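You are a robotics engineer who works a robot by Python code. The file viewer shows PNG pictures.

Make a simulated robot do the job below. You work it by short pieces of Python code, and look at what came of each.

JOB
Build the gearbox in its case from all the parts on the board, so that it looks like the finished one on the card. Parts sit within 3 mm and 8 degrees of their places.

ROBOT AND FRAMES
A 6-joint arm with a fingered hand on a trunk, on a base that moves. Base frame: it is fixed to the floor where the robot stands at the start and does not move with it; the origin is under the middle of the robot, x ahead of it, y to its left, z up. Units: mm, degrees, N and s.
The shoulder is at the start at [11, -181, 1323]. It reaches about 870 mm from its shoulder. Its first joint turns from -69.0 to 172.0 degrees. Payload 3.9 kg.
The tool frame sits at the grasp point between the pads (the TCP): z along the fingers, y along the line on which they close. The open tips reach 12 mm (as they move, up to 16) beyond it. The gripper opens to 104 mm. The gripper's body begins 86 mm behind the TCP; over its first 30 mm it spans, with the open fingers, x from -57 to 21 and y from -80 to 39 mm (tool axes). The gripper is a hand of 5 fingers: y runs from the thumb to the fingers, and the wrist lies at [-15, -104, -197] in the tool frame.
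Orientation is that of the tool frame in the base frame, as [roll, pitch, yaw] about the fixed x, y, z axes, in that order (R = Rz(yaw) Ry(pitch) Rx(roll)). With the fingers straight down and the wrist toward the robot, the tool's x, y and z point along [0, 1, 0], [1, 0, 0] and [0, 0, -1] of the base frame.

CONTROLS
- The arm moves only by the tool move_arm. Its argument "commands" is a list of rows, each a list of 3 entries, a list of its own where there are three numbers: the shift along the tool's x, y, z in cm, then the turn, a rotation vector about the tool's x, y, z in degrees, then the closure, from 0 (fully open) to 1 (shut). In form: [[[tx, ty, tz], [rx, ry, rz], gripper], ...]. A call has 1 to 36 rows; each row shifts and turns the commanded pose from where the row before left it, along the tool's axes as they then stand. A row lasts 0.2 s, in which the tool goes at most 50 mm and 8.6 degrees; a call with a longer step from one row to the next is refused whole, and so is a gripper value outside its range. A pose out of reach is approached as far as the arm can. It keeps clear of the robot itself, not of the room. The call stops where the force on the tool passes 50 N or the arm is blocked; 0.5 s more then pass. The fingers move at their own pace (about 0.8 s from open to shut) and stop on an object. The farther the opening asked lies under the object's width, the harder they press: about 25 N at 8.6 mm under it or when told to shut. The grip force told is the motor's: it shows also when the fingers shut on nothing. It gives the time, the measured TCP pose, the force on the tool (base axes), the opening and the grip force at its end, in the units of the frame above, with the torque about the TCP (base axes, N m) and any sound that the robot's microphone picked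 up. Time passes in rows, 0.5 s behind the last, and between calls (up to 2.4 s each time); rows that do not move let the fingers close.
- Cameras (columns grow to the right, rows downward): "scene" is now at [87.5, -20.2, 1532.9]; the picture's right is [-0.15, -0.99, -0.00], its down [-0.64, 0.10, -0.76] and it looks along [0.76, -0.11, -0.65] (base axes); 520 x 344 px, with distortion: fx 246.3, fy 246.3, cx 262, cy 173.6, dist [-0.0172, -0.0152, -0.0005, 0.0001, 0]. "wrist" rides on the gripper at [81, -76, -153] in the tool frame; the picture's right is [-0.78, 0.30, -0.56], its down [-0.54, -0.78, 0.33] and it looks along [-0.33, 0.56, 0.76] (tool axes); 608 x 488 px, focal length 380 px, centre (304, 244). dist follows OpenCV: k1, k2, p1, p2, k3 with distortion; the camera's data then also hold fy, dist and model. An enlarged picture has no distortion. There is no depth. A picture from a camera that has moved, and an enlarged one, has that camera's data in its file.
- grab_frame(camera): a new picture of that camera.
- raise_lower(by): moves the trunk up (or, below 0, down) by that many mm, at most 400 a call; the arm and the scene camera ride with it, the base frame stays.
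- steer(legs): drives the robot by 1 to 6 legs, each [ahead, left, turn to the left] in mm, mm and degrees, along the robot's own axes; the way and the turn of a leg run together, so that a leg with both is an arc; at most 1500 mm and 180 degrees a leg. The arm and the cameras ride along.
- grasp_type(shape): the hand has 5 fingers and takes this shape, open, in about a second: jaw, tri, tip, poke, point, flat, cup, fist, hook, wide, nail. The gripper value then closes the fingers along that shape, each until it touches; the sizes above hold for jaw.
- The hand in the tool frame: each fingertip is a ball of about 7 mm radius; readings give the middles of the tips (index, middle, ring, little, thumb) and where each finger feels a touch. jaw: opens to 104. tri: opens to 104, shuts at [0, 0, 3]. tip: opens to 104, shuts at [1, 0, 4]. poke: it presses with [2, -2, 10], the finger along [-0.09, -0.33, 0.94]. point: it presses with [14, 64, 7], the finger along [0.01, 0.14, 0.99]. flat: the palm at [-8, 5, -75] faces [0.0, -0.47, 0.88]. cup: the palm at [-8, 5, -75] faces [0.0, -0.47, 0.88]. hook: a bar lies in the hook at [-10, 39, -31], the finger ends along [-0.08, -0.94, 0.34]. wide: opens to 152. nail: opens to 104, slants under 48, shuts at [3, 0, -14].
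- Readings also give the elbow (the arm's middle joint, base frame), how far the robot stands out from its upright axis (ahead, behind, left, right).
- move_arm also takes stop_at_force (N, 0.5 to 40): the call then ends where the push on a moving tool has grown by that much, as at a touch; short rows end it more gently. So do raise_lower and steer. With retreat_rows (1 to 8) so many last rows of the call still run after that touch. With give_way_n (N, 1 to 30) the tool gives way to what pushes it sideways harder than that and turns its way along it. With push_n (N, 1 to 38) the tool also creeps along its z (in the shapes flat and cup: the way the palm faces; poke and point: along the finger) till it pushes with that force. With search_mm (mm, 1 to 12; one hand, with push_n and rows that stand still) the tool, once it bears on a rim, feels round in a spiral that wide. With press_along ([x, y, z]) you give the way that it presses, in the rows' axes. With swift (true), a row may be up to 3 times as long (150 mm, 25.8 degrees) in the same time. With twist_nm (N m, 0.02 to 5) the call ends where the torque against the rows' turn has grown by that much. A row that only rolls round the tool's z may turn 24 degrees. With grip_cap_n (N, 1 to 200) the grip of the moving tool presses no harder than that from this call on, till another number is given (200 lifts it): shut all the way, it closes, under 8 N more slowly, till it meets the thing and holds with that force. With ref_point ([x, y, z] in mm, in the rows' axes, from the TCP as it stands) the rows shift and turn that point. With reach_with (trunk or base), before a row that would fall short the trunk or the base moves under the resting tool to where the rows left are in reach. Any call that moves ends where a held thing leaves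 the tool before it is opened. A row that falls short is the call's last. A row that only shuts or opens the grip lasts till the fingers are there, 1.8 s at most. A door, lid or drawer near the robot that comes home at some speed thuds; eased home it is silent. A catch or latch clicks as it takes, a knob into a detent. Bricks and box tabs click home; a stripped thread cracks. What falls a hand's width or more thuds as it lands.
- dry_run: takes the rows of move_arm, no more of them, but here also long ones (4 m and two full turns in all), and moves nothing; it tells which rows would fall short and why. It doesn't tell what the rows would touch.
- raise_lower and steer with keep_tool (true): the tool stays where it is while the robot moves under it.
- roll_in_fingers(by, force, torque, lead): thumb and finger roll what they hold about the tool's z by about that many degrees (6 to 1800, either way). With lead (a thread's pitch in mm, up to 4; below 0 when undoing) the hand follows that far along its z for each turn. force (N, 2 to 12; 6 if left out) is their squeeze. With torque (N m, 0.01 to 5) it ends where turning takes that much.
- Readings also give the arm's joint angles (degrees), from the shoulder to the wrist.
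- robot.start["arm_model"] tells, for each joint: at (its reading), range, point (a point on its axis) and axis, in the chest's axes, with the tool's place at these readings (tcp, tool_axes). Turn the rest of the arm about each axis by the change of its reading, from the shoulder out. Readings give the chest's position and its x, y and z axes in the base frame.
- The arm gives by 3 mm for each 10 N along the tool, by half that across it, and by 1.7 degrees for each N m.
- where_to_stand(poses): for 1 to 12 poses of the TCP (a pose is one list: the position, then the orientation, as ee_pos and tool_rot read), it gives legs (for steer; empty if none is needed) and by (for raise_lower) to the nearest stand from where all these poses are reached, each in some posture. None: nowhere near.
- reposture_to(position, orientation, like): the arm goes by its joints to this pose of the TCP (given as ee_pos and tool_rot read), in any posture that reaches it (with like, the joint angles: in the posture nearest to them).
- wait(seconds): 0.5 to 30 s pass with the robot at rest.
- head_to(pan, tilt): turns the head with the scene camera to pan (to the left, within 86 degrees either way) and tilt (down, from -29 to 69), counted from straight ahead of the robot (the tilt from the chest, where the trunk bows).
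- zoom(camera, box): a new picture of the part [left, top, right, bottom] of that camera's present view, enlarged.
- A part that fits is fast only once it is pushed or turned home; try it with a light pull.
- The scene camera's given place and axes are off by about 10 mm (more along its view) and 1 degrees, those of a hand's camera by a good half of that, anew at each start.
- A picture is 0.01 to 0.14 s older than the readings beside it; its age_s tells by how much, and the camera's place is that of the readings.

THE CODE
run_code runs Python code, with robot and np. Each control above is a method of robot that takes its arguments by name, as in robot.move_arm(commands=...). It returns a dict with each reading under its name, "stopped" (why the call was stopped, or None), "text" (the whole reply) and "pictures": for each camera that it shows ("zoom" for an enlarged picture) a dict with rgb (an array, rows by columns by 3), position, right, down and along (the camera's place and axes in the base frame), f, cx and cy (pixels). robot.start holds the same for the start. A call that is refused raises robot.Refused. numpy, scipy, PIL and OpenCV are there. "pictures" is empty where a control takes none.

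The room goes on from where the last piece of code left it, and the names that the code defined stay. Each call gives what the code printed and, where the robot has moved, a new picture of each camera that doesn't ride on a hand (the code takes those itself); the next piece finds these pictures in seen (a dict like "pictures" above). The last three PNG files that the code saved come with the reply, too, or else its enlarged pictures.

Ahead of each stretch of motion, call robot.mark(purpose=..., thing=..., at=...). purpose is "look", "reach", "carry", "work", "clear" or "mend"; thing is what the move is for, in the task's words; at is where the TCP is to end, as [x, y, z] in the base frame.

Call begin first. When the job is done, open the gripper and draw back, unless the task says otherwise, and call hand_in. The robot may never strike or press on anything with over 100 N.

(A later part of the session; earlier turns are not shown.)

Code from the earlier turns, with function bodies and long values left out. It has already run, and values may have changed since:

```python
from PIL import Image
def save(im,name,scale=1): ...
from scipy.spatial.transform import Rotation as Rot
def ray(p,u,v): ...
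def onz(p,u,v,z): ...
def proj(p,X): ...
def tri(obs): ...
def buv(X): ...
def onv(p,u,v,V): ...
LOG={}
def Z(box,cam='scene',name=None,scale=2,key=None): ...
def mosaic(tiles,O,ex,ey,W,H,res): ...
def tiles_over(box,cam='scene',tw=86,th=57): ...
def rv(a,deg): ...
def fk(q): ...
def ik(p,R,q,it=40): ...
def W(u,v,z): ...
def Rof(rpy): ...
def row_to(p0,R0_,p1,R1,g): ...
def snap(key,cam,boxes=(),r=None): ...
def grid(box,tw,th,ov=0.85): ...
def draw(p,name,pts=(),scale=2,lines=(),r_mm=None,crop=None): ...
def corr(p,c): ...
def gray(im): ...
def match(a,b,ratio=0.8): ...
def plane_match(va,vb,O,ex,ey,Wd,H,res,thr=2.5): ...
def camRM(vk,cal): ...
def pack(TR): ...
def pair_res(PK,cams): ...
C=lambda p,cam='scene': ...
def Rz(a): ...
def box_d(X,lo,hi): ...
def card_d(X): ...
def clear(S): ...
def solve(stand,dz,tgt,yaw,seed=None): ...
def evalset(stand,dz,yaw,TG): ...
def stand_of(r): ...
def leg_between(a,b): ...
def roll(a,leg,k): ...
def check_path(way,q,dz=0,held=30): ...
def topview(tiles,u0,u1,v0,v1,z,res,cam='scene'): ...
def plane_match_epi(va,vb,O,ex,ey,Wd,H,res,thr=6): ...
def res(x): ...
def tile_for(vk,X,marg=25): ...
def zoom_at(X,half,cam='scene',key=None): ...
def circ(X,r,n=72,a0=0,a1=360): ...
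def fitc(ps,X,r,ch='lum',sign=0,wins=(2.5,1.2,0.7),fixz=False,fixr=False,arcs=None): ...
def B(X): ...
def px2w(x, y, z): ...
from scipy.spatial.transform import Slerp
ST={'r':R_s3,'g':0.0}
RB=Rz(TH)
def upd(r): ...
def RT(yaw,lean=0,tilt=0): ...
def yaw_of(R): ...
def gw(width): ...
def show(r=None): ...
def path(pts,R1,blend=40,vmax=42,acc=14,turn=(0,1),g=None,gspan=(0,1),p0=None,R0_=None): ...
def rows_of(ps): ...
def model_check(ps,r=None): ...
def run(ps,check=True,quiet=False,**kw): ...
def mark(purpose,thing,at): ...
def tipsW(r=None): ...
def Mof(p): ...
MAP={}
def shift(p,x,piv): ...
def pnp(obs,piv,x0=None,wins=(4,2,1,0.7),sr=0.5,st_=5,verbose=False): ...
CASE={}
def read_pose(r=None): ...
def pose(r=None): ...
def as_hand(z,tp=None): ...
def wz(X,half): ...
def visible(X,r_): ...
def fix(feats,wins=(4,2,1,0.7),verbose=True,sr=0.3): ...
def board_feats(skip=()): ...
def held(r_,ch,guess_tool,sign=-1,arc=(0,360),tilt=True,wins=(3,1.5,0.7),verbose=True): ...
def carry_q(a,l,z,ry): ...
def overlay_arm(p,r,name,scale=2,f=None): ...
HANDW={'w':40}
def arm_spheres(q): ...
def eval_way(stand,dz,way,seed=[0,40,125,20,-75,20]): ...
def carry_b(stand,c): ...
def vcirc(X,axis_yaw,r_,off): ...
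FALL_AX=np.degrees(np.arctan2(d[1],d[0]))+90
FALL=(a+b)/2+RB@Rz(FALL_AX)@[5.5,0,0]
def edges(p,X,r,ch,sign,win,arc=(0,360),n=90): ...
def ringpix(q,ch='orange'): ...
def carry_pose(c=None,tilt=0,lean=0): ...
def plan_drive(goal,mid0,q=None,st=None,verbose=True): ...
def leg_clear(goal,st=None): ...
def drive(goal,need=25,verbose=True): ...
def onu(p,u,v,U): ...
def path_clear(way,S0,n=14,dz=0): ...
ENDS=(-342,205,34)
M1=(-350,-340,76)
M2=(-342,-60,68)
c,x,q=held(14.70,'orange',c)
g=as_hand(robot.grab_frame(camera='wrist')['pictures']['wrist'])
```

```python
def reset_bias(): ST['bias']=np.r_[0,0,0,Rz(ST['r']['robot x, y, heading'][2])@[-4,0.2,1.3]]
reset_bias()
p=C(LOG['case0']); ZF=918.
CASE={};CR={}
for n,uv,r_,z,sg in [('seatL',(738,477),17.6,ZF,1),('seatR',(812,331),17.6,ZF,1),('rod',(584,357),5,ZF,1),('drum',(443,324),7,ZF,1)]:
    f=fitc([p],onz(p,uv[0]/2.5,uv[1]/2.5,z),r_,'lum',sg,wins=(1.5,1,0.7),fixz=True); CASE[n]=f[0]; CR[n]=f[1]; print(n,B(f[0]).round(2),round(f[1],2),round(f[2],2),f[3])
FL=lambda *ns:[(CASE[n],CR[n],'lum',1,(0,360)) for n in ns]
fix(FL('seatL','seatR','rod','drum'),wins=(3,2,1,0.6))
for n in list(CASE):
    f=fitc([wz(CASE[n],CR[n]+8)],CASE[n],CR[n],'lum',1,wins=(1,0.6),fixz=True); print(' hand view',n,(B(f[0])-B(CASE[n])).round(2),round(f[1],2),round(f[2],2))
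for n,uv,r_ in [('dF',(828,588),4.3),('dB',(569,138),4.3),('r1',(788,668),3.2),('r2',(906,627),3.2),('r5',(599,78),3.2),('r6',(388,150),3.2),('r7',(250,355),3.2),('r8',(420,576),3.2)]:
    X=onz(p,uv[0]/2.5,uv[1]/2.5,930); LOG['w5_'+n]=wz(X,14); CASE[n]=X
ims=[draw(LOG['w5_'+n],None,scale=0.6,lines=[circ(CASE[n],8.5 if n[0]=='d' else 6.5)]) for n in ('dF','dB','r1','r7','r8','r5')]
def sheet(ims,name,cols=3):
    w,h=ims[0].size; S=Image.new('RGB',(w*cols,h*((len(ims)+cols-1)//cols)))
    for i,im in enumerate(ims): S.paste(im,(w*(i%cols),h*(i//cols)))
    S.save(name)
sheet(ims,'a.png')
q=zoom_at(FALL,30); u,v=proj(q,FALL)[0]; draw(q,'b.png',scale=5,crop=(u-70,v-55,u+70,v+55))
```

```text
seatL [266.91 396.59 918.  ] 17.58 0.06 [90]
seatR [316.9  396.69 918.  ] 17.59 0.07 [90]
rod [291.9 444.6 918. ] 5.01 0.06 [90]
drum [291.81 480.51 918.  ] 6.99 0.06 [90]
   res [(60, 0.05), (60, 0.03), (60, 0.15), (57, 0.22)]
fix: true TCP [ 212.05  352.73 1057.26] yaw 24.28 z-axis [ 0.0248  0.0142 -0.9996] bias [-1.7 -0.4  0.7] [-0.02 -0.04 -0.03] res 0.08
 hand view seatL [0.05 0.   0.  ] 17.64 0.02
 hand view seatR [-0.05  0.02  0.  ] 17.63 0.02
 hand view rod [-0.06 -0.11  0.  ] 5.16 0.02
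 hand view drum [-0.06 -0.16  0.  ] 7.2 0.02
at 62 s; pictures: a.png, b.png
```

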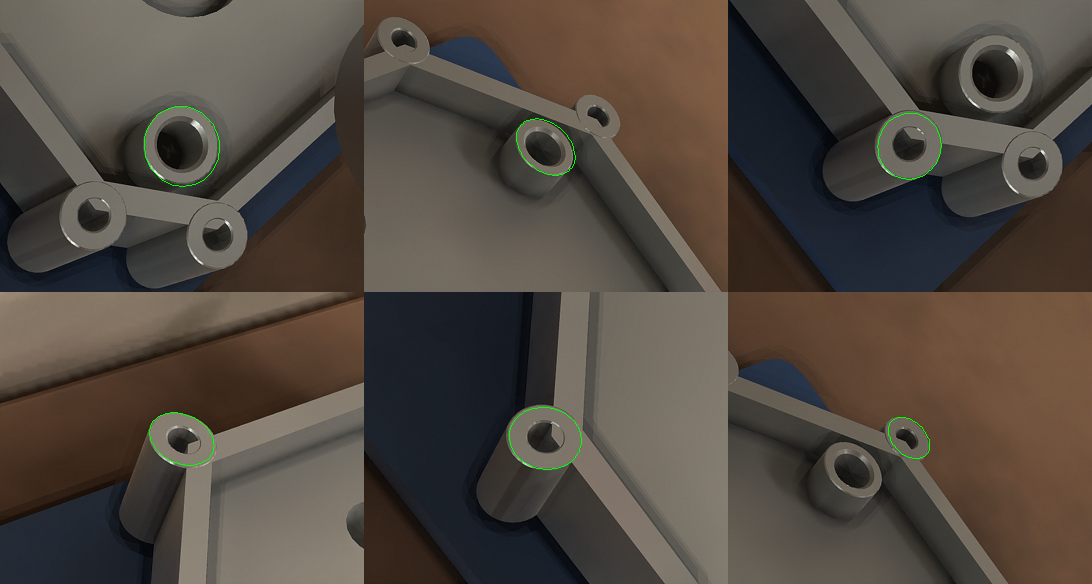

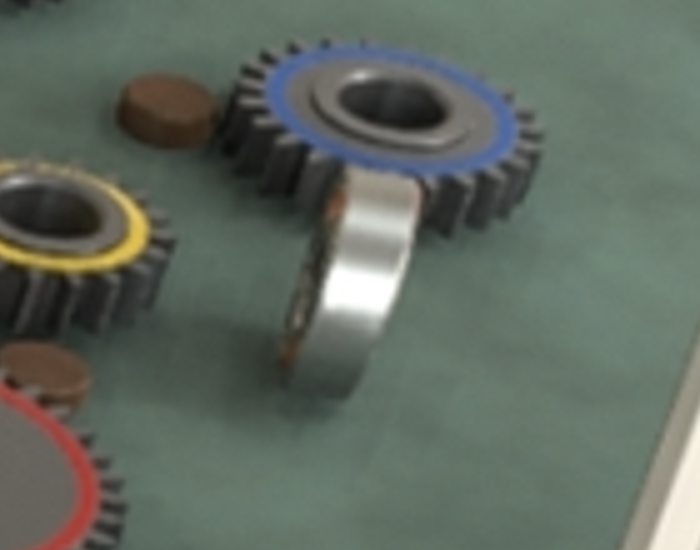

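```python
for n in ('seatL','seatR','rod','drum'):
    f=fitc([wz(CASE[n],CR[n]+8)],CASE[n],CR[n],'lum',1,wins=(1,0.6),fixz=True); CASE[n],CR[n]=f[0],f[1]
CS={n:1 for n in CR}
for n in ('dF','dB','r1','r2','r5','r6','r7','r8'):
    f=fitc([LOG['w5_'+n]],CASE[n],8.6 if n[0]=='d' else 6.7,'lum',-1,wins=(1,0.6,0.4),fixz=True); print(n,B(f[0]).round(2),round(f[1],2),round(f[2],2),f[3]); CASE[n],CR[n],CS[n]=f[0],f[1],-1
def CF(*ns,only_visible=True): return [(CASE[n],CR[n],'lum',CS[n],(0,360)) for n in ns if (not only_visible) or visible(CASE[n],CR[n])]
def held_tool(r_,ch,guess,**kw):
    c,x,q=held(r_,ch,guess,**kw); n=np.r_[x[3:5],1]; n/=np.linalg.norm(n); return c,pose()[1].T@n,q
def level_R(n_tool,yaw):
    """tool orientation with about this yaw in which the part's axis n_tool points straight up"""
    R=RT(yaw); return Rot.align_vectors([[0,0,1.]],[R@n_tool])[0].as_matrix()@R
c,nt,q=held_tool(14.70,'orange',c)
R=level_R(nt,22); tg=CASE['seatL']+[0,0,11+5]-R@c
r=run(path([tg+[0,0,60],tg],R,vmax=25,acc=7))
fix(CF('rod','drum','r7','r8','r6','dF','r1'),wins=(3,2,1,0.6))
c,nt,q=held_tool(14.70,'orange',c); p_,R_=pose(); print('bearing bottom minus seat',(RB.T@(p_+R_@(c-11*nt)-CASE['seatL'])).round(2))
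g=as_hand(robot.grab_frame(camera='wrist')['pictures']['wrist']); draw(g,'a.png',lines=[circ(CASE[n],CR[n]) for n in CASE],scale=1.5)
draw(wz(CASE['seatL']+[0,0,6],34),'b.png',lines=[circ(CASE['seatL'],CR['seatL']),(circ(p_+R_@(c-10.3*nt),17.4),(255,0,0))],scale=1.5)
```

```text
dF [231.23 361.61 930.  ] 8.2 0.04 [90]
dB [349.62 471.47 930.  ] 8.43 0.04 [86]
r1 [207.04 361.84 930.  ] 6.8 0.05 [81]
r2 [225.29 341.64 930.  ] 6.81 0.08 [86]
r5 [372.77 473.22 930.  ] 6.73 0.05 [80]
r6 [332.02 511.37 930.  ] 6.92 0.03 [80]
r7 [257.31 511.27 930.  ] 6.93 0.03 [71]
r8 [206.75 446.79 930.  ] 6.78 0.06 [64]
held: tool [-0.42  0.35  3.6 ] bench [ 212.63  352.55 1053.67] lean deg (u,v) [-0.9  0.2] res 0.03 120
check {'card': 60, 'wall': 88, 'shelf': 113, 'brk': 108, 'ik': 0, 'lim': 14} 9 rows
t 63.8 TCP [264.2 397.4 938.4] yaw 22.3 z-axis [ 0.008  0.019 -1.   ] F [ 0.8  0.8 -0.1] w 24.3 gf 9.6 stand [-349.5  211.3   34.6] q [32.0, -8.0, 76.0, -16.0, -71.0, 14.0]
     {'touch': [[7.4, 14.8, 4.1], [-7.1, 16.0, 4.4], None, None, [-0.3, -18.1, 4.3]], "joints allow a turn about the tool's z of": [80.0, -90.0]}
   res [(60, 0.03), (57, 0.03), (48, 0.03), (46, 0.06), (53, 0.07), (52, 0.06)]
fix: true TCP [265.15 397.23 938.23] yaw 22.17 z-axis [ 0.0087  0.0184 -0.9998] bias [-0.7 -0.6  0.5] [-0.08 -0.1  -0.13] res 0.03
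held: tool [-0.33  0.33  3.45] bench [265.61 397.11 934.78] lean deg (u,v) [ 0.2 -0.1] res 0.02 118
bearing bottom minus seat [-1.4   0.53  5.78]
at 64 s; pictures: scene, a.png, b.png
```

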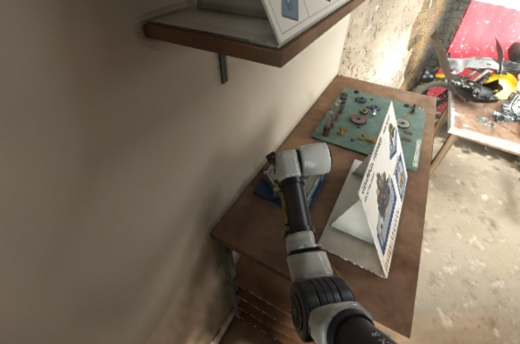

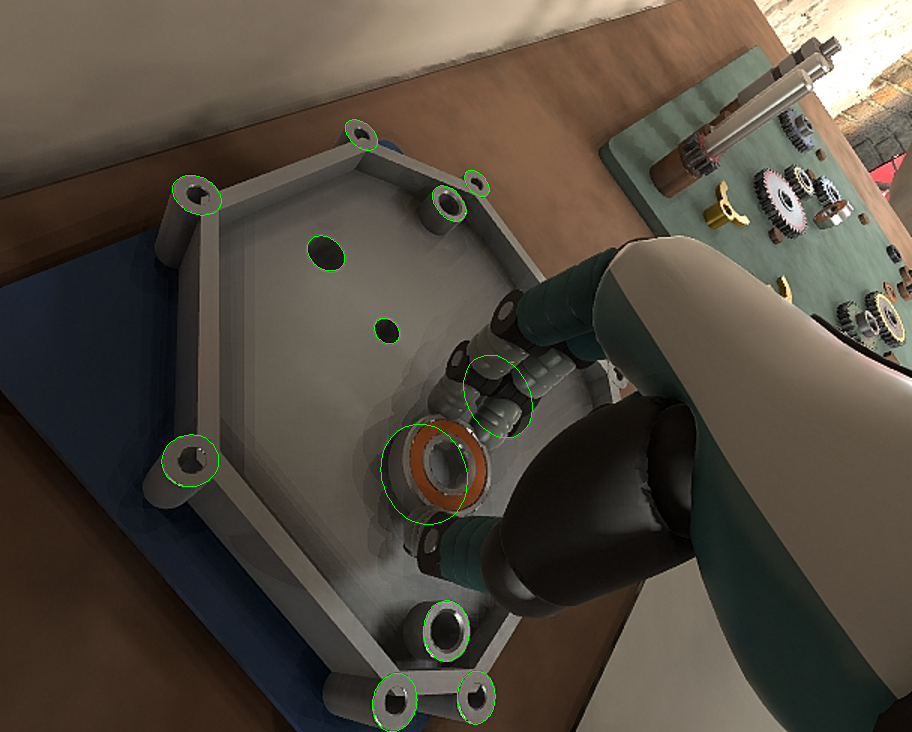

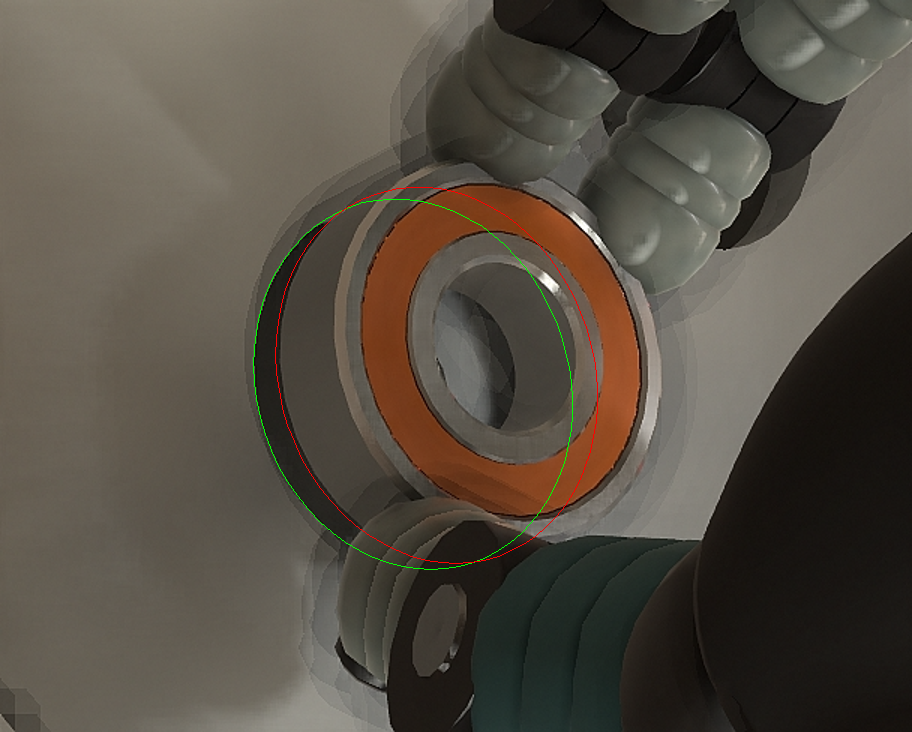

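```python
def step(d,n=2,R=None,g=None,hold=0,**kw):
    """shift by d (bench axes) in n rows"""
    p_,R_=pose(); d=RB@np.array(d,float); g=ST['g'] if g is None else g; g0=ST['g']
    sl=Slerp([0,1],Rot.from_matrix([R_,R_ if R is None else R]))
    ps=[(p_+d*k,sl(k).as_matrix(),g0+(g-g0)*k) for k in np.arange(1,n+1)/n]
    return run(ps+[ps[-1]]*hold,**kw)
def brg_off(seat,feats):
    global c,nt
    fix(CF(*feats),wins=(3,2,1,0.6)); c,nt,q=held_tool(14.70,'orange',c); p_,R_=pose()
    d=RB.T@(p_+R_@(c-11*nt)-CASE[seat]); print('bearing bottom minus seat',d.round(2)); return d
FE=('rod','drum','r7','r8','r6','dF','r1')
d=RB.T@(p_+R_@(c-11*nt)-CASE['seatL'])
r=step([-d[0],-d[1],1.5-d[2]],n=2)
d=brg_off('seatL',FE); save(q['rgb'],'a.png',0.3)
```

```text
check {'card': 76, 'wall': 88, 'shelf': 226, 'brk': 153, 'ik': 0, 'lim': 15} 2 rows
t 64.6 TCP [265.9 395.8 933.5] yaw 22.2 z-axis [ 0.009  0.018 -1.   ] F [ 0.2  0.4 -0.5] w 24.3 gf 9.8 stand [-349.5  211.3   34.6] q [32.0, -8.0, 76.0, -16.0, -71.0, 14.0]
     {'touch': [[6.4, 16.0, 3.9], [-6.7, 15.3, 3.9], None, None, [0.4, -19.0, 4.2]], "joints allow a turn about the tool's z of": [80.0, -90.0]}
   res [(60, 0.02), (57, 0.02), (49, 0.03), (49, 0.05), (55, 0.07), (43, 0.05)]
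fix: true TCP [266.81 395.98 934.17] yaw 22.17 z-axis [ 0.0079  0.018  -0.9998] bias [ 0.2 -0.4  1.2] [-0.1  -0.05 -0.13] res 0.03
held: tool [-0.33  0.33  3.46] bench [267.27 395.86 930.71] lean deg (u,v) [ 0.3 -0.1] res 0.02 118
bearing bottom minus seat [ 0.25 -0.72  1.71]
at 65 s; pictures: scene, a.png
```

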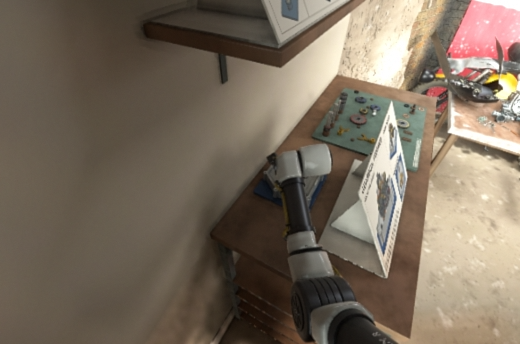

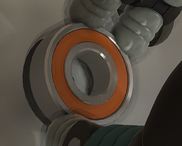

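```python
r=step([-d[0],-d[1],0.4-d[2]],n=1)
d=brg_off('seatL',FE); save(q['rgb'],'a.png',0.3)
```

```text
check {'card': 76, 'wall': 88, 'shelf': 229, 'brk': 155, 'ik': 0, 'lim': 16} 1 rows
t 65.0 TCP [266.7 396.9 933.6] yaw 22.2 z-axis [ 0.008  0.018 -1.   ] F [ 0.1  0.3 -0.2] w 24.3 gf 10.1 stand [-349.5  211.3   34.6] q [32.0, -8.0, 76.0, -16.0, -70.0, 14.0]
     {'touch': [[6.4, 16.6, 4.2], [-6.8, 15.0, 3.8], None, None, [-0.2, -18.6, 3.8]], "joints allow a turn about the tool's z of": [80.0, -90.0]}
   res [(60, 0.02), (57, 0.03), (49, 0.02), (45, 0.05), (53, 0.05), (46, 0.05)]
fix: true TCP [266.97 396.15 933.26] yaw 22.17 z-axis [ 0.0086  0.0184 -0.9998] bias [ 0.4 -1.2  0.9] [-0.08 -0.09 -0.13] res 0.03
held: tool [-0.33  0.33  3.46] bench [267.43 396.03 929.81] lean deg (u,v) [ 0.2 -0.1] res 0.02 118
bearing bottom minus seat [ 0.42 -0.55  0.81]
at 65 s; pictures: scene, a.png
```

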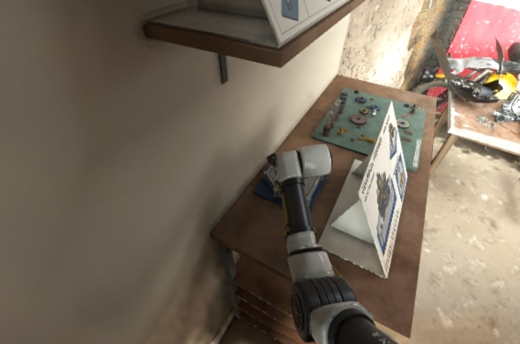

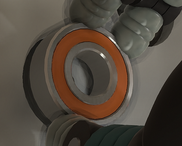

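```python
r=step([-d[0],-d[1],-2.8],n=2,hold=2)
d=brg_off('seatL',FE); p_,R_=pose()
draw(wz(CASE['seatL']+[0,0,6],34),'b.png',lines=[circ(CASE['seatL'],CR['seatL'])],scale=1.2)
```

```text
check {'card': 76, 'wall': 88, 'shelf': 230, 'brk': 156, 'ik': 0, 'lim': 16} 4 rows
t 65.9 TCP [267.8 396.9 931. ] yaw 22.2 z-axis [ 0.009  0.018 -1.   ] F [-0.6  0.3  0.2] w 24.3 gf 10.1 stand [-349.5  211.3   34.6] q [32.0, -8.0, 75.0, -16.0, -70.0, 15.0]
     {'mean force': [-0.04, -0.1, 0.66], 'touch': [[6.8, 15.9, 3.7], [-7.5, 14.6, 4.6], None, None, [0.7, -19.1, 5.0]], "joints allow a turn about the tool's z of": [80.0, -90.0]}
   res [(60, 0.02), (55, 0.03), (48, 0.03), (48, 0.05), (55, 0.06), (42, 0.06)]
fix: true TCP [266.76 396.93 931.35] yaw 22.18 z-axis [ 0.0087  0.0189 -0.9998] bias [-0.6 -1.2  1.2] [-0.05 -0.1  -0.12] res 0.03
held: tool [-0.28  0.33  3.46] bench [267.2  396.86 927.88] lean deg (u,v) [ 0.2 -0.1] res 0.02 118
bearing bottom minus seat [ 0.19  0.29 -1.12]
at 66 s; pictures: scene, b.png
```

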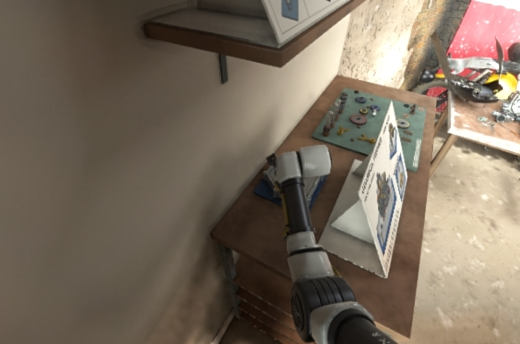

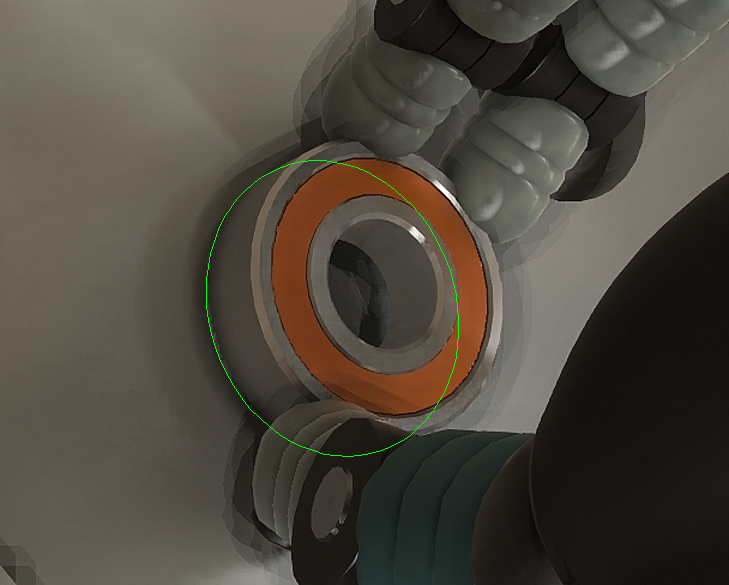

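```python
p_,R_=pose(); t=p_+RB@[-0.15,-0.25,-1.6]
r=run([(t,R_,ST['g']),(t,R_,ST['g']),(t,R_,gw(44))])
fix(CF(*FE),wins=(3,2,1,0.6))
def seen_ring(X,r_,ch,**kw):
    p_,R_=pose(); c_,x,q=held(r_,ch,R_.T@(X-p_),**kw); return x,q
x,q=seen_ring(CASE['seatL']+[0,0,5],14.70,'orange'); print('top over floor',(RB.T@(x[:3]-CASE['seatL'])).round(2))
draw(wz(CASE['seatL']+[0,0,6],34),'b.png',lines=[circ(CASE['seatL'],CR['seatL']),circ(x[:3],14.7)],scale=1.2)
```

```text
check {'card': 76, 'wall': 89, 'shelf': 232, 'brk': 158, 'ik': 0, 'lim': 16} 3 rows
t 67.8 TCP [266.6 396.  932. ] yaw 22.2 z-axis [ 0.009  0.019 -1.   ] F [ 0.9 -0.8  2.2] w 46.2 gf 0.0 stand [-349.5  211.3   34.6] q [32.0, -8.0, 75.0, -16.0, -70.0, 15.0]
     {'mean force': [0.22, -0.25, 2.7], 'touch': [None, None, None, None, [4.5, -36.9, 12.1]], "joints allow a turn about the tool's z of": [80.0, -90.0]}
   res [(60, 0.02), (56, 0.02), (46, 0.02), (46, 0.06), (57, 0.07), (40, 0.06)]
fix: true TCP [267.07 396.81 930.74] yaw 22.17 z-axis [ 0.0081  0.018  -0.9998] bias [-0.2 -0.4 -0.1] [-0.1  -0.06 -0.13] res 0.03
held: tool [-0.35 -0.45  9.54] bench [266.86 396.48 921.18] lean deg (u,v) [-0.3  0.2] res 0.03 120
top over floor [-0.1  -0.11  3.18]
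at 68 s; pictures: scene, b.png
```

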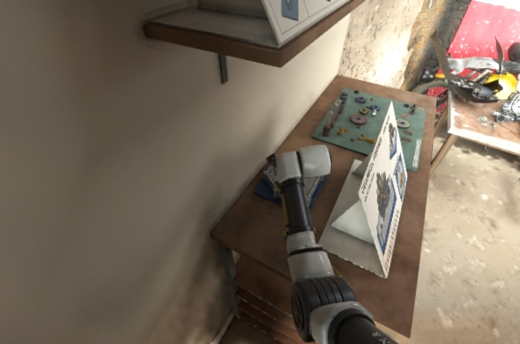

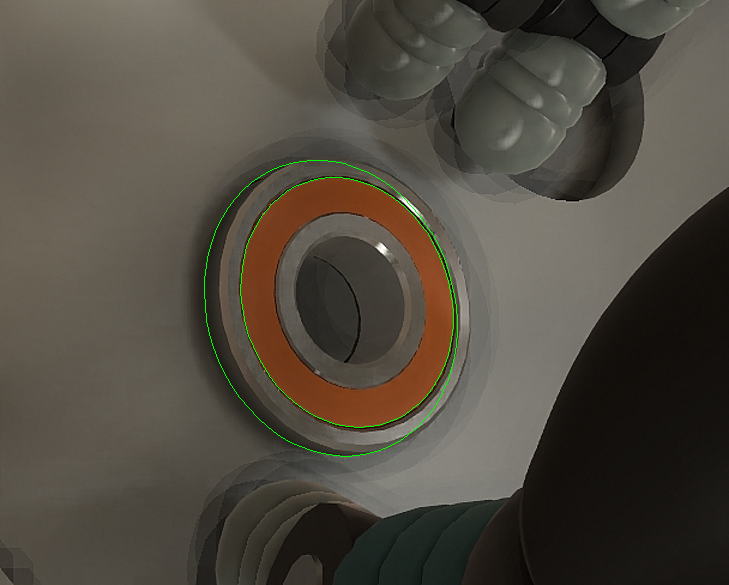

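```python
CASE['brgL']=x[:3].copy()
M0=(-345,-480,75); M2=(-340,-65,71)
def retreat(thing,up=60,g=None,purpose='clear'):
    p0,R0_=pose(); cpw,Rc_=carry_pose(); mark(purpose,thing,cpw)
    return run(path([p0+[0,0,up],cpw],Rc_,turn=(0.35,1),g=g,gspan=(0.3,1),blend=35),quiet=False)
def to_front(F):
    for g_ in (M2,M0,F): r=drive(g_,need=28)
    reset_bias(); return r
def to_end(E=None):
    for g_ in (M0,M2,E or ENDS): r=drive(g_,need=26)
    reset_bias(); return r
r=retreat('bearing in its seat',up=90,g=gw(80))
HANDW['w']=80
F=(775,-345,100)
print(leg_clear(M2)[0],leg_clear(M0,np.array(M2,float))[0],leg_clear(F,np.array(M0,float))[0])
```

```text
check {'card': 66, 'wall': 88, 'shelf': 103, 'brk': 97, 'ik': 0, 'lim': 12} 6 rows
t 69.6 TCP [ 205.9  357.2 1059.6] yaw 24.1 z-axis [ 0.005  0.002 -1.   ] F [0.1 0.7 0.2] w 79.1 gf 0.0 stand [-349.5  211.3   34.6] q [32.0, -12.0, 104.0, -18.0, -98.0, 4.0]
     {"joints allow a turn about the tool's z of": [0.0, -80.0]}
{'card': 75, 'wall': 91, 'brk': 102, 'shelf': 100, 'base': 62, 'basewall': 37, 'shafts': 332} {'card': 50, 'wall': 92, 'brk': 161, 'shelf': 111, 'base': 62, 'basewall': 57, 'shafts': 531} {'card': 19, 'wall': 254, 'brk': 468, 'shelf': 230, 'base': 61, 'basewall': 59, 'shafts': 123}
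at 70 s; pictures: scene
```

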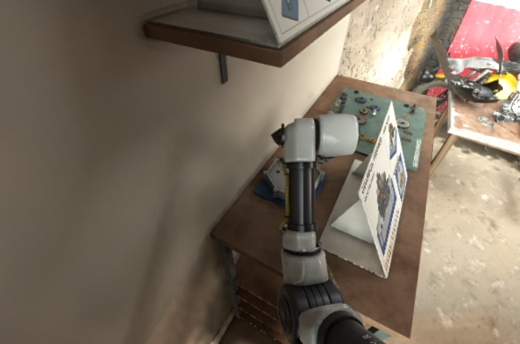

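```python
for m0,f_ in [((-345,-480,75),(775,-345,100)),((-345,-560,75),(775,-345,100)),((-345,-520,70),(775,-345,100)),((-345,-500,72),(710,-345,93)),((-345,-540,70),(710,-345,93))]:
    print(m0,f_,leg_clear(m0,np.array(M2,float))[0]['card'],leg_clear(f_,np.array(m0,float))[0])
M0=(-345,-560,71)
mark('mend','bearing standing on its rim',FALL+[0,0,20])
r=to_front((775,-345,100))
fix(board_feats())
g=as_hand(robot.grab_frame(camera='wrist')['pictures']['wrist']); draw(g,'a.png',lines=[vcirc(FALL,FALL_AX,17.4,5.5),vcirc(FALL,FALL_AX,17.4,-5.5)],scale=1.2)
```

```text
(-345, -480, 75) (775, -345, 100) 50 {'card': 19, 'wall': 254, 'brk': 468, 'shelf': 230, 'base': 61, 'basewall': 59, 'shafts': 123}
(-345, -560, 75) (775, -345, 100) 47 {'card': 46, 'wall': 253, 'brk': 521, 'shelf': 230, 'base': 61, 'basewall': 59, 'shafts': 123}
(-345, -520, 70) (775, -345, 100) 27 {'card': 52, 'wall': 253, 'brk': 529, 'shelf': 230, 'base': 61, 'basewall': 59, 'shafts': 123}
(-345, -500, 72) (710, -345, 93) 35 {'card': 35, 'wall': 268, 'brk': 496, 'shelf': 243, 'base': 61, 'basewall': 59, 'shafts': 136}
(-345, -540, 70) (710, -345, 93) 26 {'card': 58, 'wall': 268, 'brk': 536, 'shelf': 243, 'base': 61, 'basewall': 59, 'shafts': 136}
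drove [-218.0, -177.6, 36.39] -> [-215.2, -180.2, 36.0] stand [-337.2  -64.5   70.6] clear {'card': 75, 'wall': 91, 'brk': 102, 'shelf': 100, 'base': 62, 'basewall': 37, 'shafts': 332} t 72.6  {} gf 0.0
Traceback (most recent call last):
  File "code60", line 6, in <module>
    r=to_front((775,-345,100))
  File "code59", line 8, in to_front
    for g_ in (M2,M0,F): r=drive(g_,need=28)
                           ~~~~~^^^^^^^^^^^^
  File "code46", line 8, in drive
    assert (o>=np.minimum(need,o[0]-2)).all(),c_
           ~~~~~~~~~~~~~~~~~~~~~~~~~~~~~~~~^^
AssertionError: {'card': 27, 'wall': 95, 'brk': 160, 'shelf': 110, 'base': 59, 'basewall': 59, 'shafts': 525}
at 73 s; pictures: scene
```

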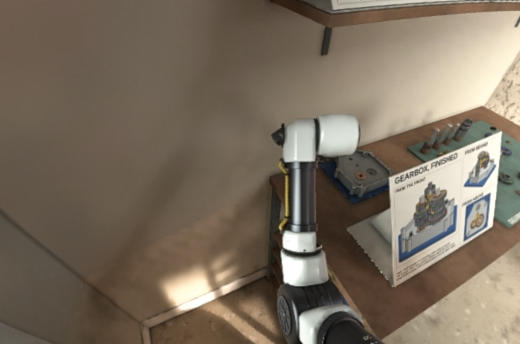

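```python
M0=(-348,-600,76); M2=(-340,-75,73)
r=drive(M0,need=35); r=drive((775,-345,100),need=35); reset_bias()
fix(board_feats())
g=as_hand(robot.grab_frame(camera='wrist')['pictures']['wrist']); draw(g,'a.png',lines=[vcirc(FALL,FALL_AX,17.4,5.5),vcirc(FALL,FALL_AX,17.4,-5.5)],scale=1.2)
```

```text
drove [-516.2, -143.6, 5.39] -> [-528.6, -139.3, 6.1] stand [-352.3 -610.7   76.7] clear {'card': 48, 'wall': 95, 'brk': 160, 'shelf': 110, 'base': 59, 'basewall': 54, 'shafts': 525} t 76.4  {} gf 0.0
drove [300.0, -1126.9, 23.29] -> [304.2, -1139.0, 21.8] stand [ 791.4 -355.8   98.5] clear {'card': 51, 'wall': 254, 'brk': 539, 'shelf': 230, 'base': 61, 'basewall': 52, 'shafts': 123} t 83.0  {} gf 0.1
   res [(60, 0.03), (60, 0.08), (60, 0.09), (60, 0.06)]
fix: true TCP [ 896.2   204.62 1060.65] yaw 88.72 z-axis [-0.0021  0.0018 -1.    ] bias [ 0.6 -3.5  0.7] [-0.   -0.08  0.01] res 0.06
at 83 s; pictures: scene, a.png
```

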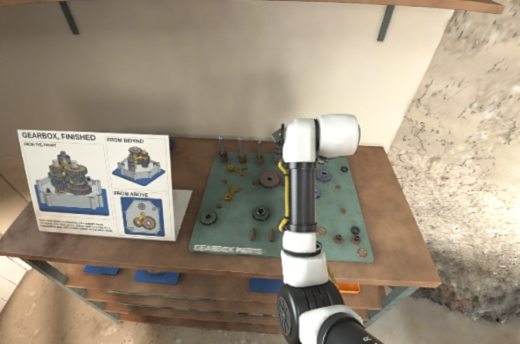

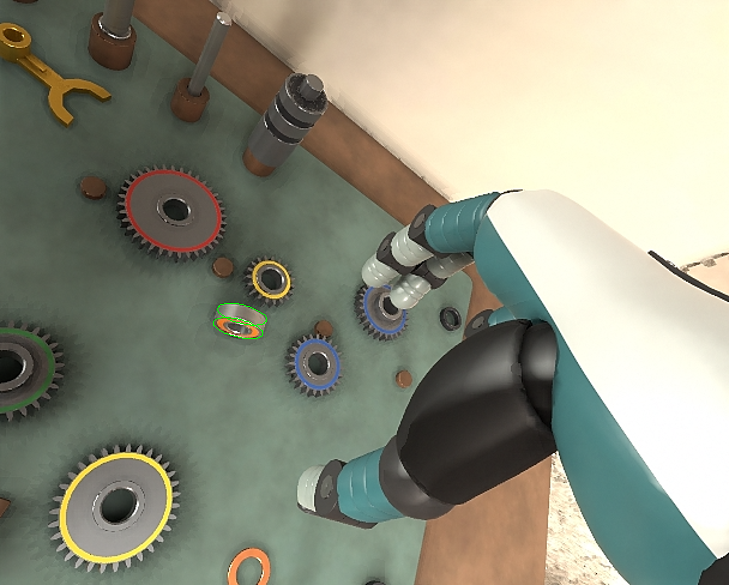

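```python
ax=RB@Rz(FALL_AX)@[1,0,0]; R=RT(FALL_AX); tg=FALL-ax*25; tg[2]=921
mark('mend','bearing standing on its rim',tg-ax*24)
r=run(path([tg+[0,0,50],tg],R,vmax=32,acc=9))
fix(board_feats()); p_,R_=pose(); print(r['fingertips'],[((t-FALL)@ax).round(1) for t in tipsW()[:2]],[(t-FALL)[2].round(1) for t in tipsW()[:2]])
gap=min((t-FALL)@ax for t in tipsW()[:2])-7-5.5; assert 2<gap<14
t=p_-ax*(gap+15)
r=run([(p_+(t-p_)*k,R,ST['g']) for k in (0.2,0.4,0.55,0.7,0.85,1,1)])
fix(board_feats())
g=as_hand(robot.grab_frame(camera='wrist')['pictures']['wrist']); draw(g,'a.png',scale=1.2)
```

```text
check {'card': 250, 'wall': 234, 'shelf': 245, 'brk': 734, 'ik': 0, 'lim': 12} 8 rows
t 85.1 TCP [875.6 239.3 921.8] yaw 101.2 z-axis [-0.002 -0.002 -1.   ] F [-0.2  0.5 -1.5] w 79.1 gf 0.0 stand [ 791.4 -355.8   98.5] q [26.0, -8.0, 85.0, -6.0, -74.0, -2.0]
     {"joints allow a turn about the tool's z of": [10.0, -100.0]}
   res [(60, 0.04)]
fix: true TCP [875.65 238.79 923.29] yaw 101.22 z-axis [-0.0011 -0.0047 -1.    ] bias [ 0.7 -4.1  2.2] [-0.13 -0.11  0.01] res 0.04
[[9.2, 47.3, 3.4], [-8.9, 46.6, 4.1], [-24.6, -7.1, -55.2], [-35.8, -7.8, -61.7], [0.0, -48.5, 3.1]] [np.float64(20.3), np.float64(19.6)] [np.float64(11.9), np.float64(11.2)]
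check {'card': 252, 'wall': 240, 'shelf': 310, 'brk': 753, 'ik': 0, 'lim': 15} 7 rows
t 86.7 TCP [880.1 217.5 924.3] yaw 100.7 z-axis [ 0.006  0.006 -1.   ] F [0.3 0.  0.3] w 79.1 gf 0.1 stand [ 791.4 -355.8   98.5] q [22.0, -8.0, 91.0, -7.0, -75.0, -2.0]
     {"joints allow a turn about the tool's z of": [0.0, -110.0]}
   res [(38, 0.05), (60, 0.1), (38, 0.07)]
fix: true TCP [880.92 218.33 921.82] yaw 100.76 z-axis [ 0.0058  0.006  -1.    ] bias [ 1.5 -3.2 -0.3] [-0.11 -0.11  0.05] res 0.07
at 87 s; pictures: scene, a.png
```

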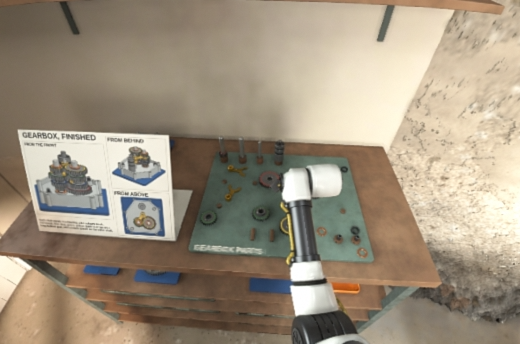

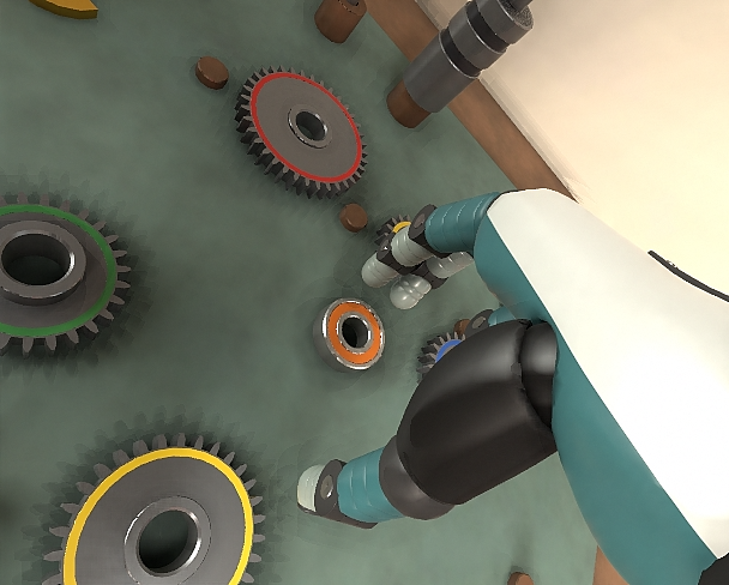

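```python
g=as_hand(dict(f=379.8,cx=304.,cy=244.)); X=onz(g,355/1.2,333/1.2,901.5)
f=fitc([wz(X,26)],X,14.7,'orange',-1,fixz=True); print(B(f[0]).round(2),f[1:]); MAP['brg2']=f[0]
def grip_down(tg,R,w_open,cap,push=3,via=None,shut=15,still=4):
    """down to 3 mm over tg, creep till the fingers stand on the board, then shut"""
    t1=tg+[0,0,3.0]
    ps=path(([via] if via is not None else [])+[t1],R,g=gw(w_open),gspan=(0,0.6),vmax=10,acc=5,blend=10)
    ps+=[ps[-1]]*still+[(t1,R,gw(shut))]
    r=run(ps,push_n=push,grip_cap_n=cap); print('tips',r['fingertips']); return r
R=RT(95,tilt=-1.5); tg=MAP['brg2']+[0,0,2.0]-R@[0,0.5,0]
mark('reach','second bearing',tg)
r=grip_down(tg,R,47,10,push=3.5,via=tg+[0,0,16])
c,nt,q=held_tool(14.70,'orange',[0,0.5,2.6])
mark('carry','second bearing to its seat',CASE['seatR']+[0,0,13])
r=step([0,0,15],n=3,hold=2)
c,nt,q=held_tool(14.70,'orange',c); save(q['rgb'],'a.png',0.6)
```

```text
[876.8  243.01 901.5 ] (np.float64(14.653511797763453), 0.02383734842238816, [90])
check {'card': 240, 'wall': 233, 'shelf': 316, 'brk': 745, 'ik': 0, 'lim': 15} 10 rows
t 89.9 TCP [878.2 241.7 902.5] yaw 95.2 z-axis [-0.002  0.024 -1.   ] F [ 0.3 -1.3  2. ] w 28.3 gf 9.7 stand [ 791.4 -355.8   98.5] q [24.0, -9.0, 82.0, -12.0, -68.0, 5.0]
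     {'mean force': [-0.23, -0.63, 2.98], 'touch': [[7.6, 14.6, 3.1], [-7.5, 14.8, 4.2], None, None, [0.4, -19.4, 5.0]], "joints allow a turn about the tool's z of": [10.0, -100.0]}
tips [[8.3, 18.0, 3.3], [-9.0, 18.9, 3.4], [-25.2, -7.3, -61.3], [-36.4, -7.1, -67.1], [0.0, -23.7, 2.8]]
held: tool [-0.82 -0.09  2.68] bench [879.07 241.7  899.84] lean deg (u,v) [-0.6 -0.1] res 0.02 120
check {'card': 242, 'wall': 233, 'shelf': 317, 'brk': 744, 'ik': 0, 'lim': 15} 5 rows
t 91.0 TCP [878.3 242.9 915.1] yaw 95.2 z-axis [-0.004  0.024 -1.   ] F [ 0.4  0.3 -0.6] w 28.0 gf 10.1 stand [ 791.4 -355.8   98.5] q [25.0, -9.0, 84.0, -12.0, -70.0, 4.0]
     {'mean force': [-0.26, 0.09, -0.04], 'touch': [[6.8, 14.6, 4.8], [-5.7, 14.9, 3.9], None, None, [-0.3, -18.6, 3.4]], "joints allow a turn about the tool's z of": [10.0, -100.0]}
held: tool [-0.69 -0.02  2.81] bench [878.96 242.97 912.31] lean deg (u,v) [0.5 0.5] res 0.02 120
at 91 s; pictures: scene, a.png
```

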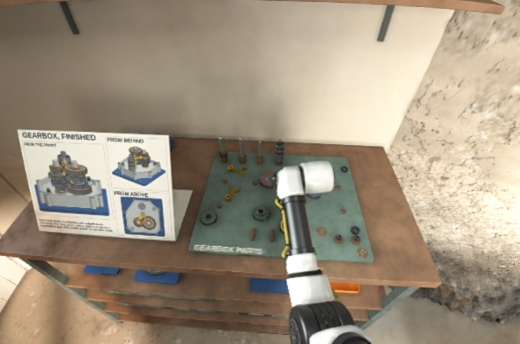

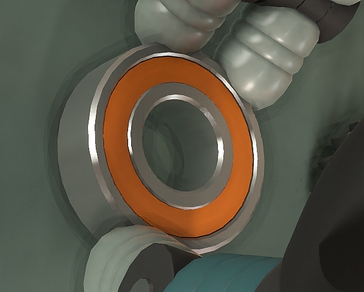

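```python
def lift_to_carry(up=100,vmax=28,acc=7,tilt=0,c_=None,lean=0):
    p0,_=pose(); cpw,Rc_=carry_pose(c_,tilt=tilt,lean=lean)
    return run(path([p0+[0,0,up],cpw],Rc_,turn=(0.25,1),vmax=vmax,acc=acc))
HV={}
def keep_view(key):
    HV[key]=[as_hand(Z(b,'wrist')) for b in grid([0,0,460,488],152,122)]
def htile(key,X):
    best=None
    for q in HV[key]:
        u,w=proj(q,X)[0]; m=min(u,w,608-u,488-w)
        if best is None or m>best[0]: best=(m,q)
    return best[1]
HANDW['w']=35
r=lift_to_carry(tilt=-1.5)
c,nt,q=held_tool(14.70,'orange',c); assert c[2]<4.2
fix(board_feats()); keep_view('h6')
r=to_end((-340,208,34))
fix(CF('seatR','rod','drum','r7','r8','r6','dF','r1'),wins=(3,2,1,0.6))
c,nt,q=held_tool(14.70,'orange',c)
R=level_R(nt,24); tg=CASE['seatR']+[0,0,11+4]-R@c
r=run(path([tg+[0,0,60],tg],R,vmax=25,acc=7))
FE=('rod','drum','r7','r8','r6','dB','r5')
d=brg_off('seatR',FE)
draw(wz(CASE['seatR']+[0,0,6],50),'b.png',lines=[circ(CASE['seatR'],CR['seatR']),circ(CASE['brgL'],14.7)],scale=1.2)
```

```text
check {'card': 243, 'wall': 251, 'shelf': 246, 'brk': 725, 'ik': 0, 'lim': 13} 9 rows
t 93.2 TCP [ 903.8  208.  1061. ] yaw 88.5 z-axis [ 0.003  0.024 -1.   ] F [-1.2 -0.2 -0.9] w 27.7 gf 10.2 stand [ 791.4 -355.8   98.5] q [31.0, -11.0, 104.0, -17.0, -97.0, 4.0]
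     {'touch': [[7.6, 15.1, 4.1], [-6.7, 15.2, 3.7], None, None, [1.2, -18.4, 2.1]], "joints allow a turn about the tool's z of": [10.0, -80.0]}
held: tool [-0.46 -0.03  2.95] bench [ 904.27  208.02 1058.07] lean deg (u,v) [ 0.1 -0. ] res 0.02 120
   res [(40, 0.06), (60, 0.09), (60, 0.1), (60, 0.05)]
fix: true TCP [ 903.3   206.81 1061.83] yaw 88.51 z-axis [-4.000e-04  2.760e-02 -9.996e-01] bias [ 1.  -4.4  0.5] [0.08 0.06 0.1 ] res 0.07
drove [-300.4, 1133.7, -22.51] -> [-315.4, 1124.5, -21.9] stand [-338.6 -621.4   76.6] clear {'card': 85, 'wall': 285, 'brk': 553, 'shelf': 242, 'base': 72, 'basewall': 56, 'shafts': 160} t 100.1  {} gf 10.2
drove [527.0, 144.6, -3.61] -> [527.7, 145.6, -3.8] stand [-339.9  -74.1   72.8] clear {'card': 50, 'wall': 111, 'brk': 164, 'shelf': 114, 'base': 64, 'basewall': 60, 'shafts': 539} t 104.3  {} gf 9.8
drove [230.8, 171.5, -38.81] -> [236.1, 168.7, -38.9] stand [-334.4  210.4   33.9] clear {'card': 60, 'wall': 110, 'brk': 113, 'shelf': 102, 'base': 56, 'basewall': 40, 'shafts': 339} t 107.1  {} gf 10.0
   res [(60, 0.03), (60, 0.02), (58, 0.03), (48, 0.03), (42, 0.05), (56, 0.04), (60, 0.07), (52, 0.05)]
fix: true TCP [ 224.84  348.44 1060.94] yaw 23.61 z-axis [ 0.0245  0.0082 -0.9997] bias [-0.6 -0.8  0.3] [-0.04  0.01 -0.  ] res 0.04
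held: tool [-0.92 -0.01  3.53] bench [ 225.28  347.62 1057.42] lean deg (u,v) [-0.1 -0.6] res 0.02 120
check {'card': 50, 'wall': 88, 'shelf': 109, 'brk': 108, 'ik': 0, 'lim': 13} 10 rows
t 109.5 TCP [313.7 397.6 938. ] yaw 24.3 z-axis [ 0.019  0.    -1.   ] F [-0.4  0.6 -0.5] w 25.0 gf 9.9 stand [-334.4  210.4   33.9] q [38.0, -5.0, 67.0, -13.0, -67.0, 12.0]
     {'touch': [[6.5, 15.4, 4.5], [-7.6, 14.9, 4.8], None, None, [0.6, -18.1, 2.9]], "joints allow a turn about the tool's z of": [70.0, -70.0]}
   res [(60, 0.02), (60, 0.03), (45, 0.03), (59, 0.04), (60, 0.03), (54, 0.05)]
fix: true TCP [315.06 396.72 937.61] yaw 24.12 z-axis [ 0.0211 -0.0015 -0.9998] bias [ 0.8 -1.6 -0.1] [-0.13 -0.13 -0.2 ] res 0.03
held: tool [-0.79 -0.05  3.36] bench [315.41 395.98 934.26] lean deg (u,v) [ 0.2 -0. ] res 0.02 117
bearing bottom minus seat [-1.48 -0.73  5.26]
at 110 s; pictures: scene, b.png
```

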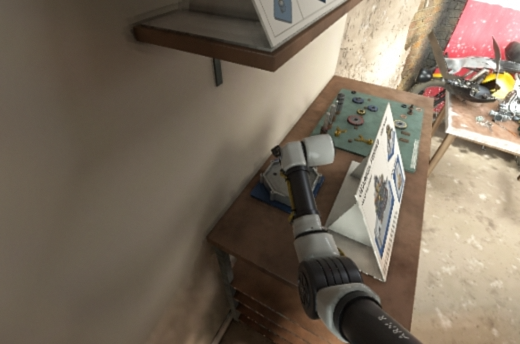

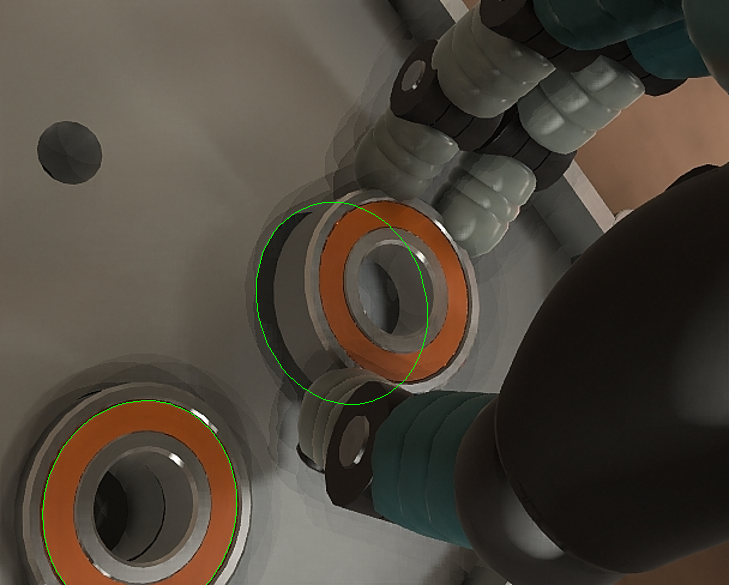

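```python
r=step([-d[0],-d[1],0.6-d[2]],n=2)
d=brg_off('seatR',FE)
if np.hypot(*d[:2])<0.9:
    r=step([-d[0],-d[1],-2.6-d[2]],n=2,hold=2)
    d=brg_off('seatR',FE)
draw(wz(CASE['seatR']+[0,0,6],34),'b.png',lines=[circ(CASE['seatR'],CR['seatR'])],scale=1.0)
```

```text
check {'card': 49, 'wall': 88, 'shelf': 227, 'brk': 155, 'ik': 0, 'lim': 18} 2 rows
t 110.3 TCP [318.2 397.7 934.1] yaw 23.9 z-axis [ 0.021 -0.002 -1.   ] F [ 0.   0.2 -0.8] w 26.1 gf 10.1 stand [-334.4  210.4   33.9] q [38.0, -5.0, 66.0, -13.0, -66.0, 12.0]
     {'touch': [[7.4, 15.7, 4.2], [-7.0, 15.1, 3.7], None, None, [0.3, -18.5, 3.4]], "joints allow a turn about the tool's z of": [70.0, -70.0]}
   res [(60, 0.02), (60, 0.03), (40, 0.04), (56, 0.05), (60, 0.03), (53, 0.04)]
fix: true TCP [316.84 398.2  933.71] yaw 24.12 z-axis [ 2.180e-02 -2.000e-04 -9.998e-01] bias [-0.6 -1.2 -0.5] [-0.06 -0.17  0.  ] res 0.03
held: tool [-0.69 -0.17  3.13] bench [317.03 397.5  930.58] lean deg (u,v) [-0.3  1.2] res 0.02 117
bearing bottom minus seat [0.25 0.57 1.59]
check {'card': 49, 'wall': 88, 'shelf': 230, 'brk': 157, 'ik': 0, 'lim': 18} 4 rows
t 111.1 TCP [316.6 398.2 929.4] yaw 24.1 z-axis [ 0.023  0.002 -1.   ] F [-0.2  0.3  4.1] w 26.5 gf 10.0 stand [-334.4  210.4   33.9] q [38.0, -5.0, 65.0, -13.0, -66.0, 13.0]
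     {'mean force': [-0.23, -0.02, 3.03], 'touch': [[7.7, 15.4, 4.5], [-6.5, 15.2, 3.9], None, None, [0.6, -20.5, 4.5]], "joints allow a turn about the tool's z of": [70.0, -70.0]}
   res [(60, 0.07), (60, 0.03), (41, 0.08), (59, 0.1), (59, 0.1), (53, 0.08)]
fix: true TCP [316.59 398.38 931.2 ] yaw 23.91 z-axis [ 0.0206 -0.0025 -0.9998] bias [-0.6 -1.   1.3] [-0.31 -0.05 -0.21] res 0.08
held: tool [-0.61 -0.05  3.07] bench [316.86 397.79 928.13] lean deg (u,v) [-0.   1.5] res 0.02 117
bearing bottom minus seat [ 0.01  0.8  -0.86]
at 112 s; pictures: scene, b.png
```

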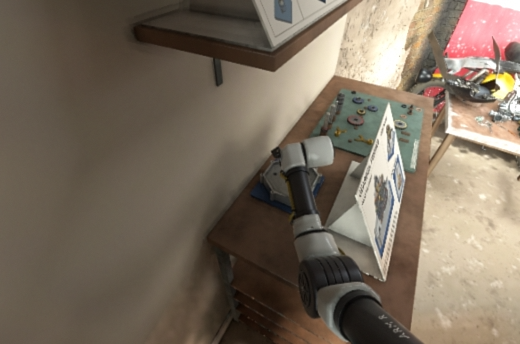

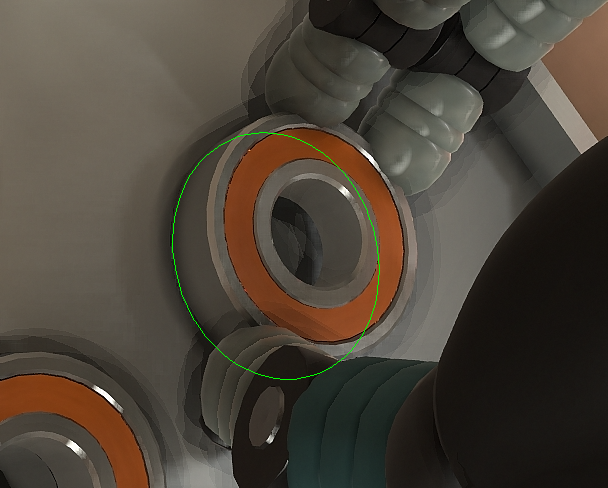

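```python
fix(CF(*FE)+[(CASE['brgL'],14.7,'orange',-1,(0,360))],wins=(1,0.6,0.4)); c,nt,q=held_tool(14.70,'orange',c); p_,R_=pose()
d=RB.T@(p_+R_@(c-11*nt)-CASE['seatR']); print(d.round(2))
t=p_+RB@[-d[0],-d[1]*1.2,-0.3]
r=run([(t,R_,ST['g']),(t,R_,ST['g']),(t,R_,ST['g']),(t,R_,gw(40))])
fix(CF(*FE),wins=(3,2,1,0.6))
x,q=seen_ring(CASE['seatR']+[0,0,4],14.70,'orange'); print('top over floor',(RB.T@(x[:3]-CASE['seatR'])).round(2))
draw(wz(CASE['seatR']+[0,0,6],34),'b.png',lines=[circ(CASE['seatR'],CR['seatR']),circ(x[:3],14.7)],scale=1.0)
```

```text
res [(60, 0.03), (60, 0.03), (32, 0.03), (51, 0.03), (57, 0.02), (55, 0.05), (60, 0.03)]
fix: true TCP [317.09 397.73 931.04] yaw 24.09 z-axis [ 0.0196 -0.0012 -0.9998] bias [-0.1 -1.6  1.1] [-0.24  0.   -0.03] res 0.03
held: tool [-0.77 -0.1   3.08] bench [317.38 396.98 927.96] lean deg (u,v) [0.  1.5] res 0.02 118
[ 0.53 -0.01 -1.03]
check {'card': 49, 'wall': 88, 'shelf': 231, 'brk': 158, 'ik': 0, 'lim': 18} 4 rows
t 117.8 TCP [317.4 399.2 931.3] yaw 24.1 z-axis [ 0.02  -0.001 -1.   ] F [ 1.5 -0.   4. ] w 41.7 gf 0.0 stand [-334.4  210.4   33.9] q [38.0, -5.0, 65.0, -12.0, -66.0, 13.0]
     {'mean force': [0.81, 0.16, 4.57], 'touch': [None, None, None, None, [4.3, -34.7, 12.2]], "joints allow a turn about the tool's z of": [70.0, -70.0]}
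   res [(60, 0.01), (60, 0.03), (38, 0.03), (58, 0.05), (60, 0.03), (56, 0.05)]
fix: true TCP [317.81 397.73 931.06] yaw 24.29 z-axis [ 2.030e-02 -3.000e-04 -9.998e-01] bias [ 0.3 -3.1  0.9] [-0.2  -0.04  0.17] res 0.03
held: tool [-0.26 -1.24  9.66] bench [316.98 396.98 921.37] lean deg (u,v) [-0.4  0.2] res 0.02 120
top over floor [0.14 0.28 3.37]
at 119 s; pictures: scene, b.png
```

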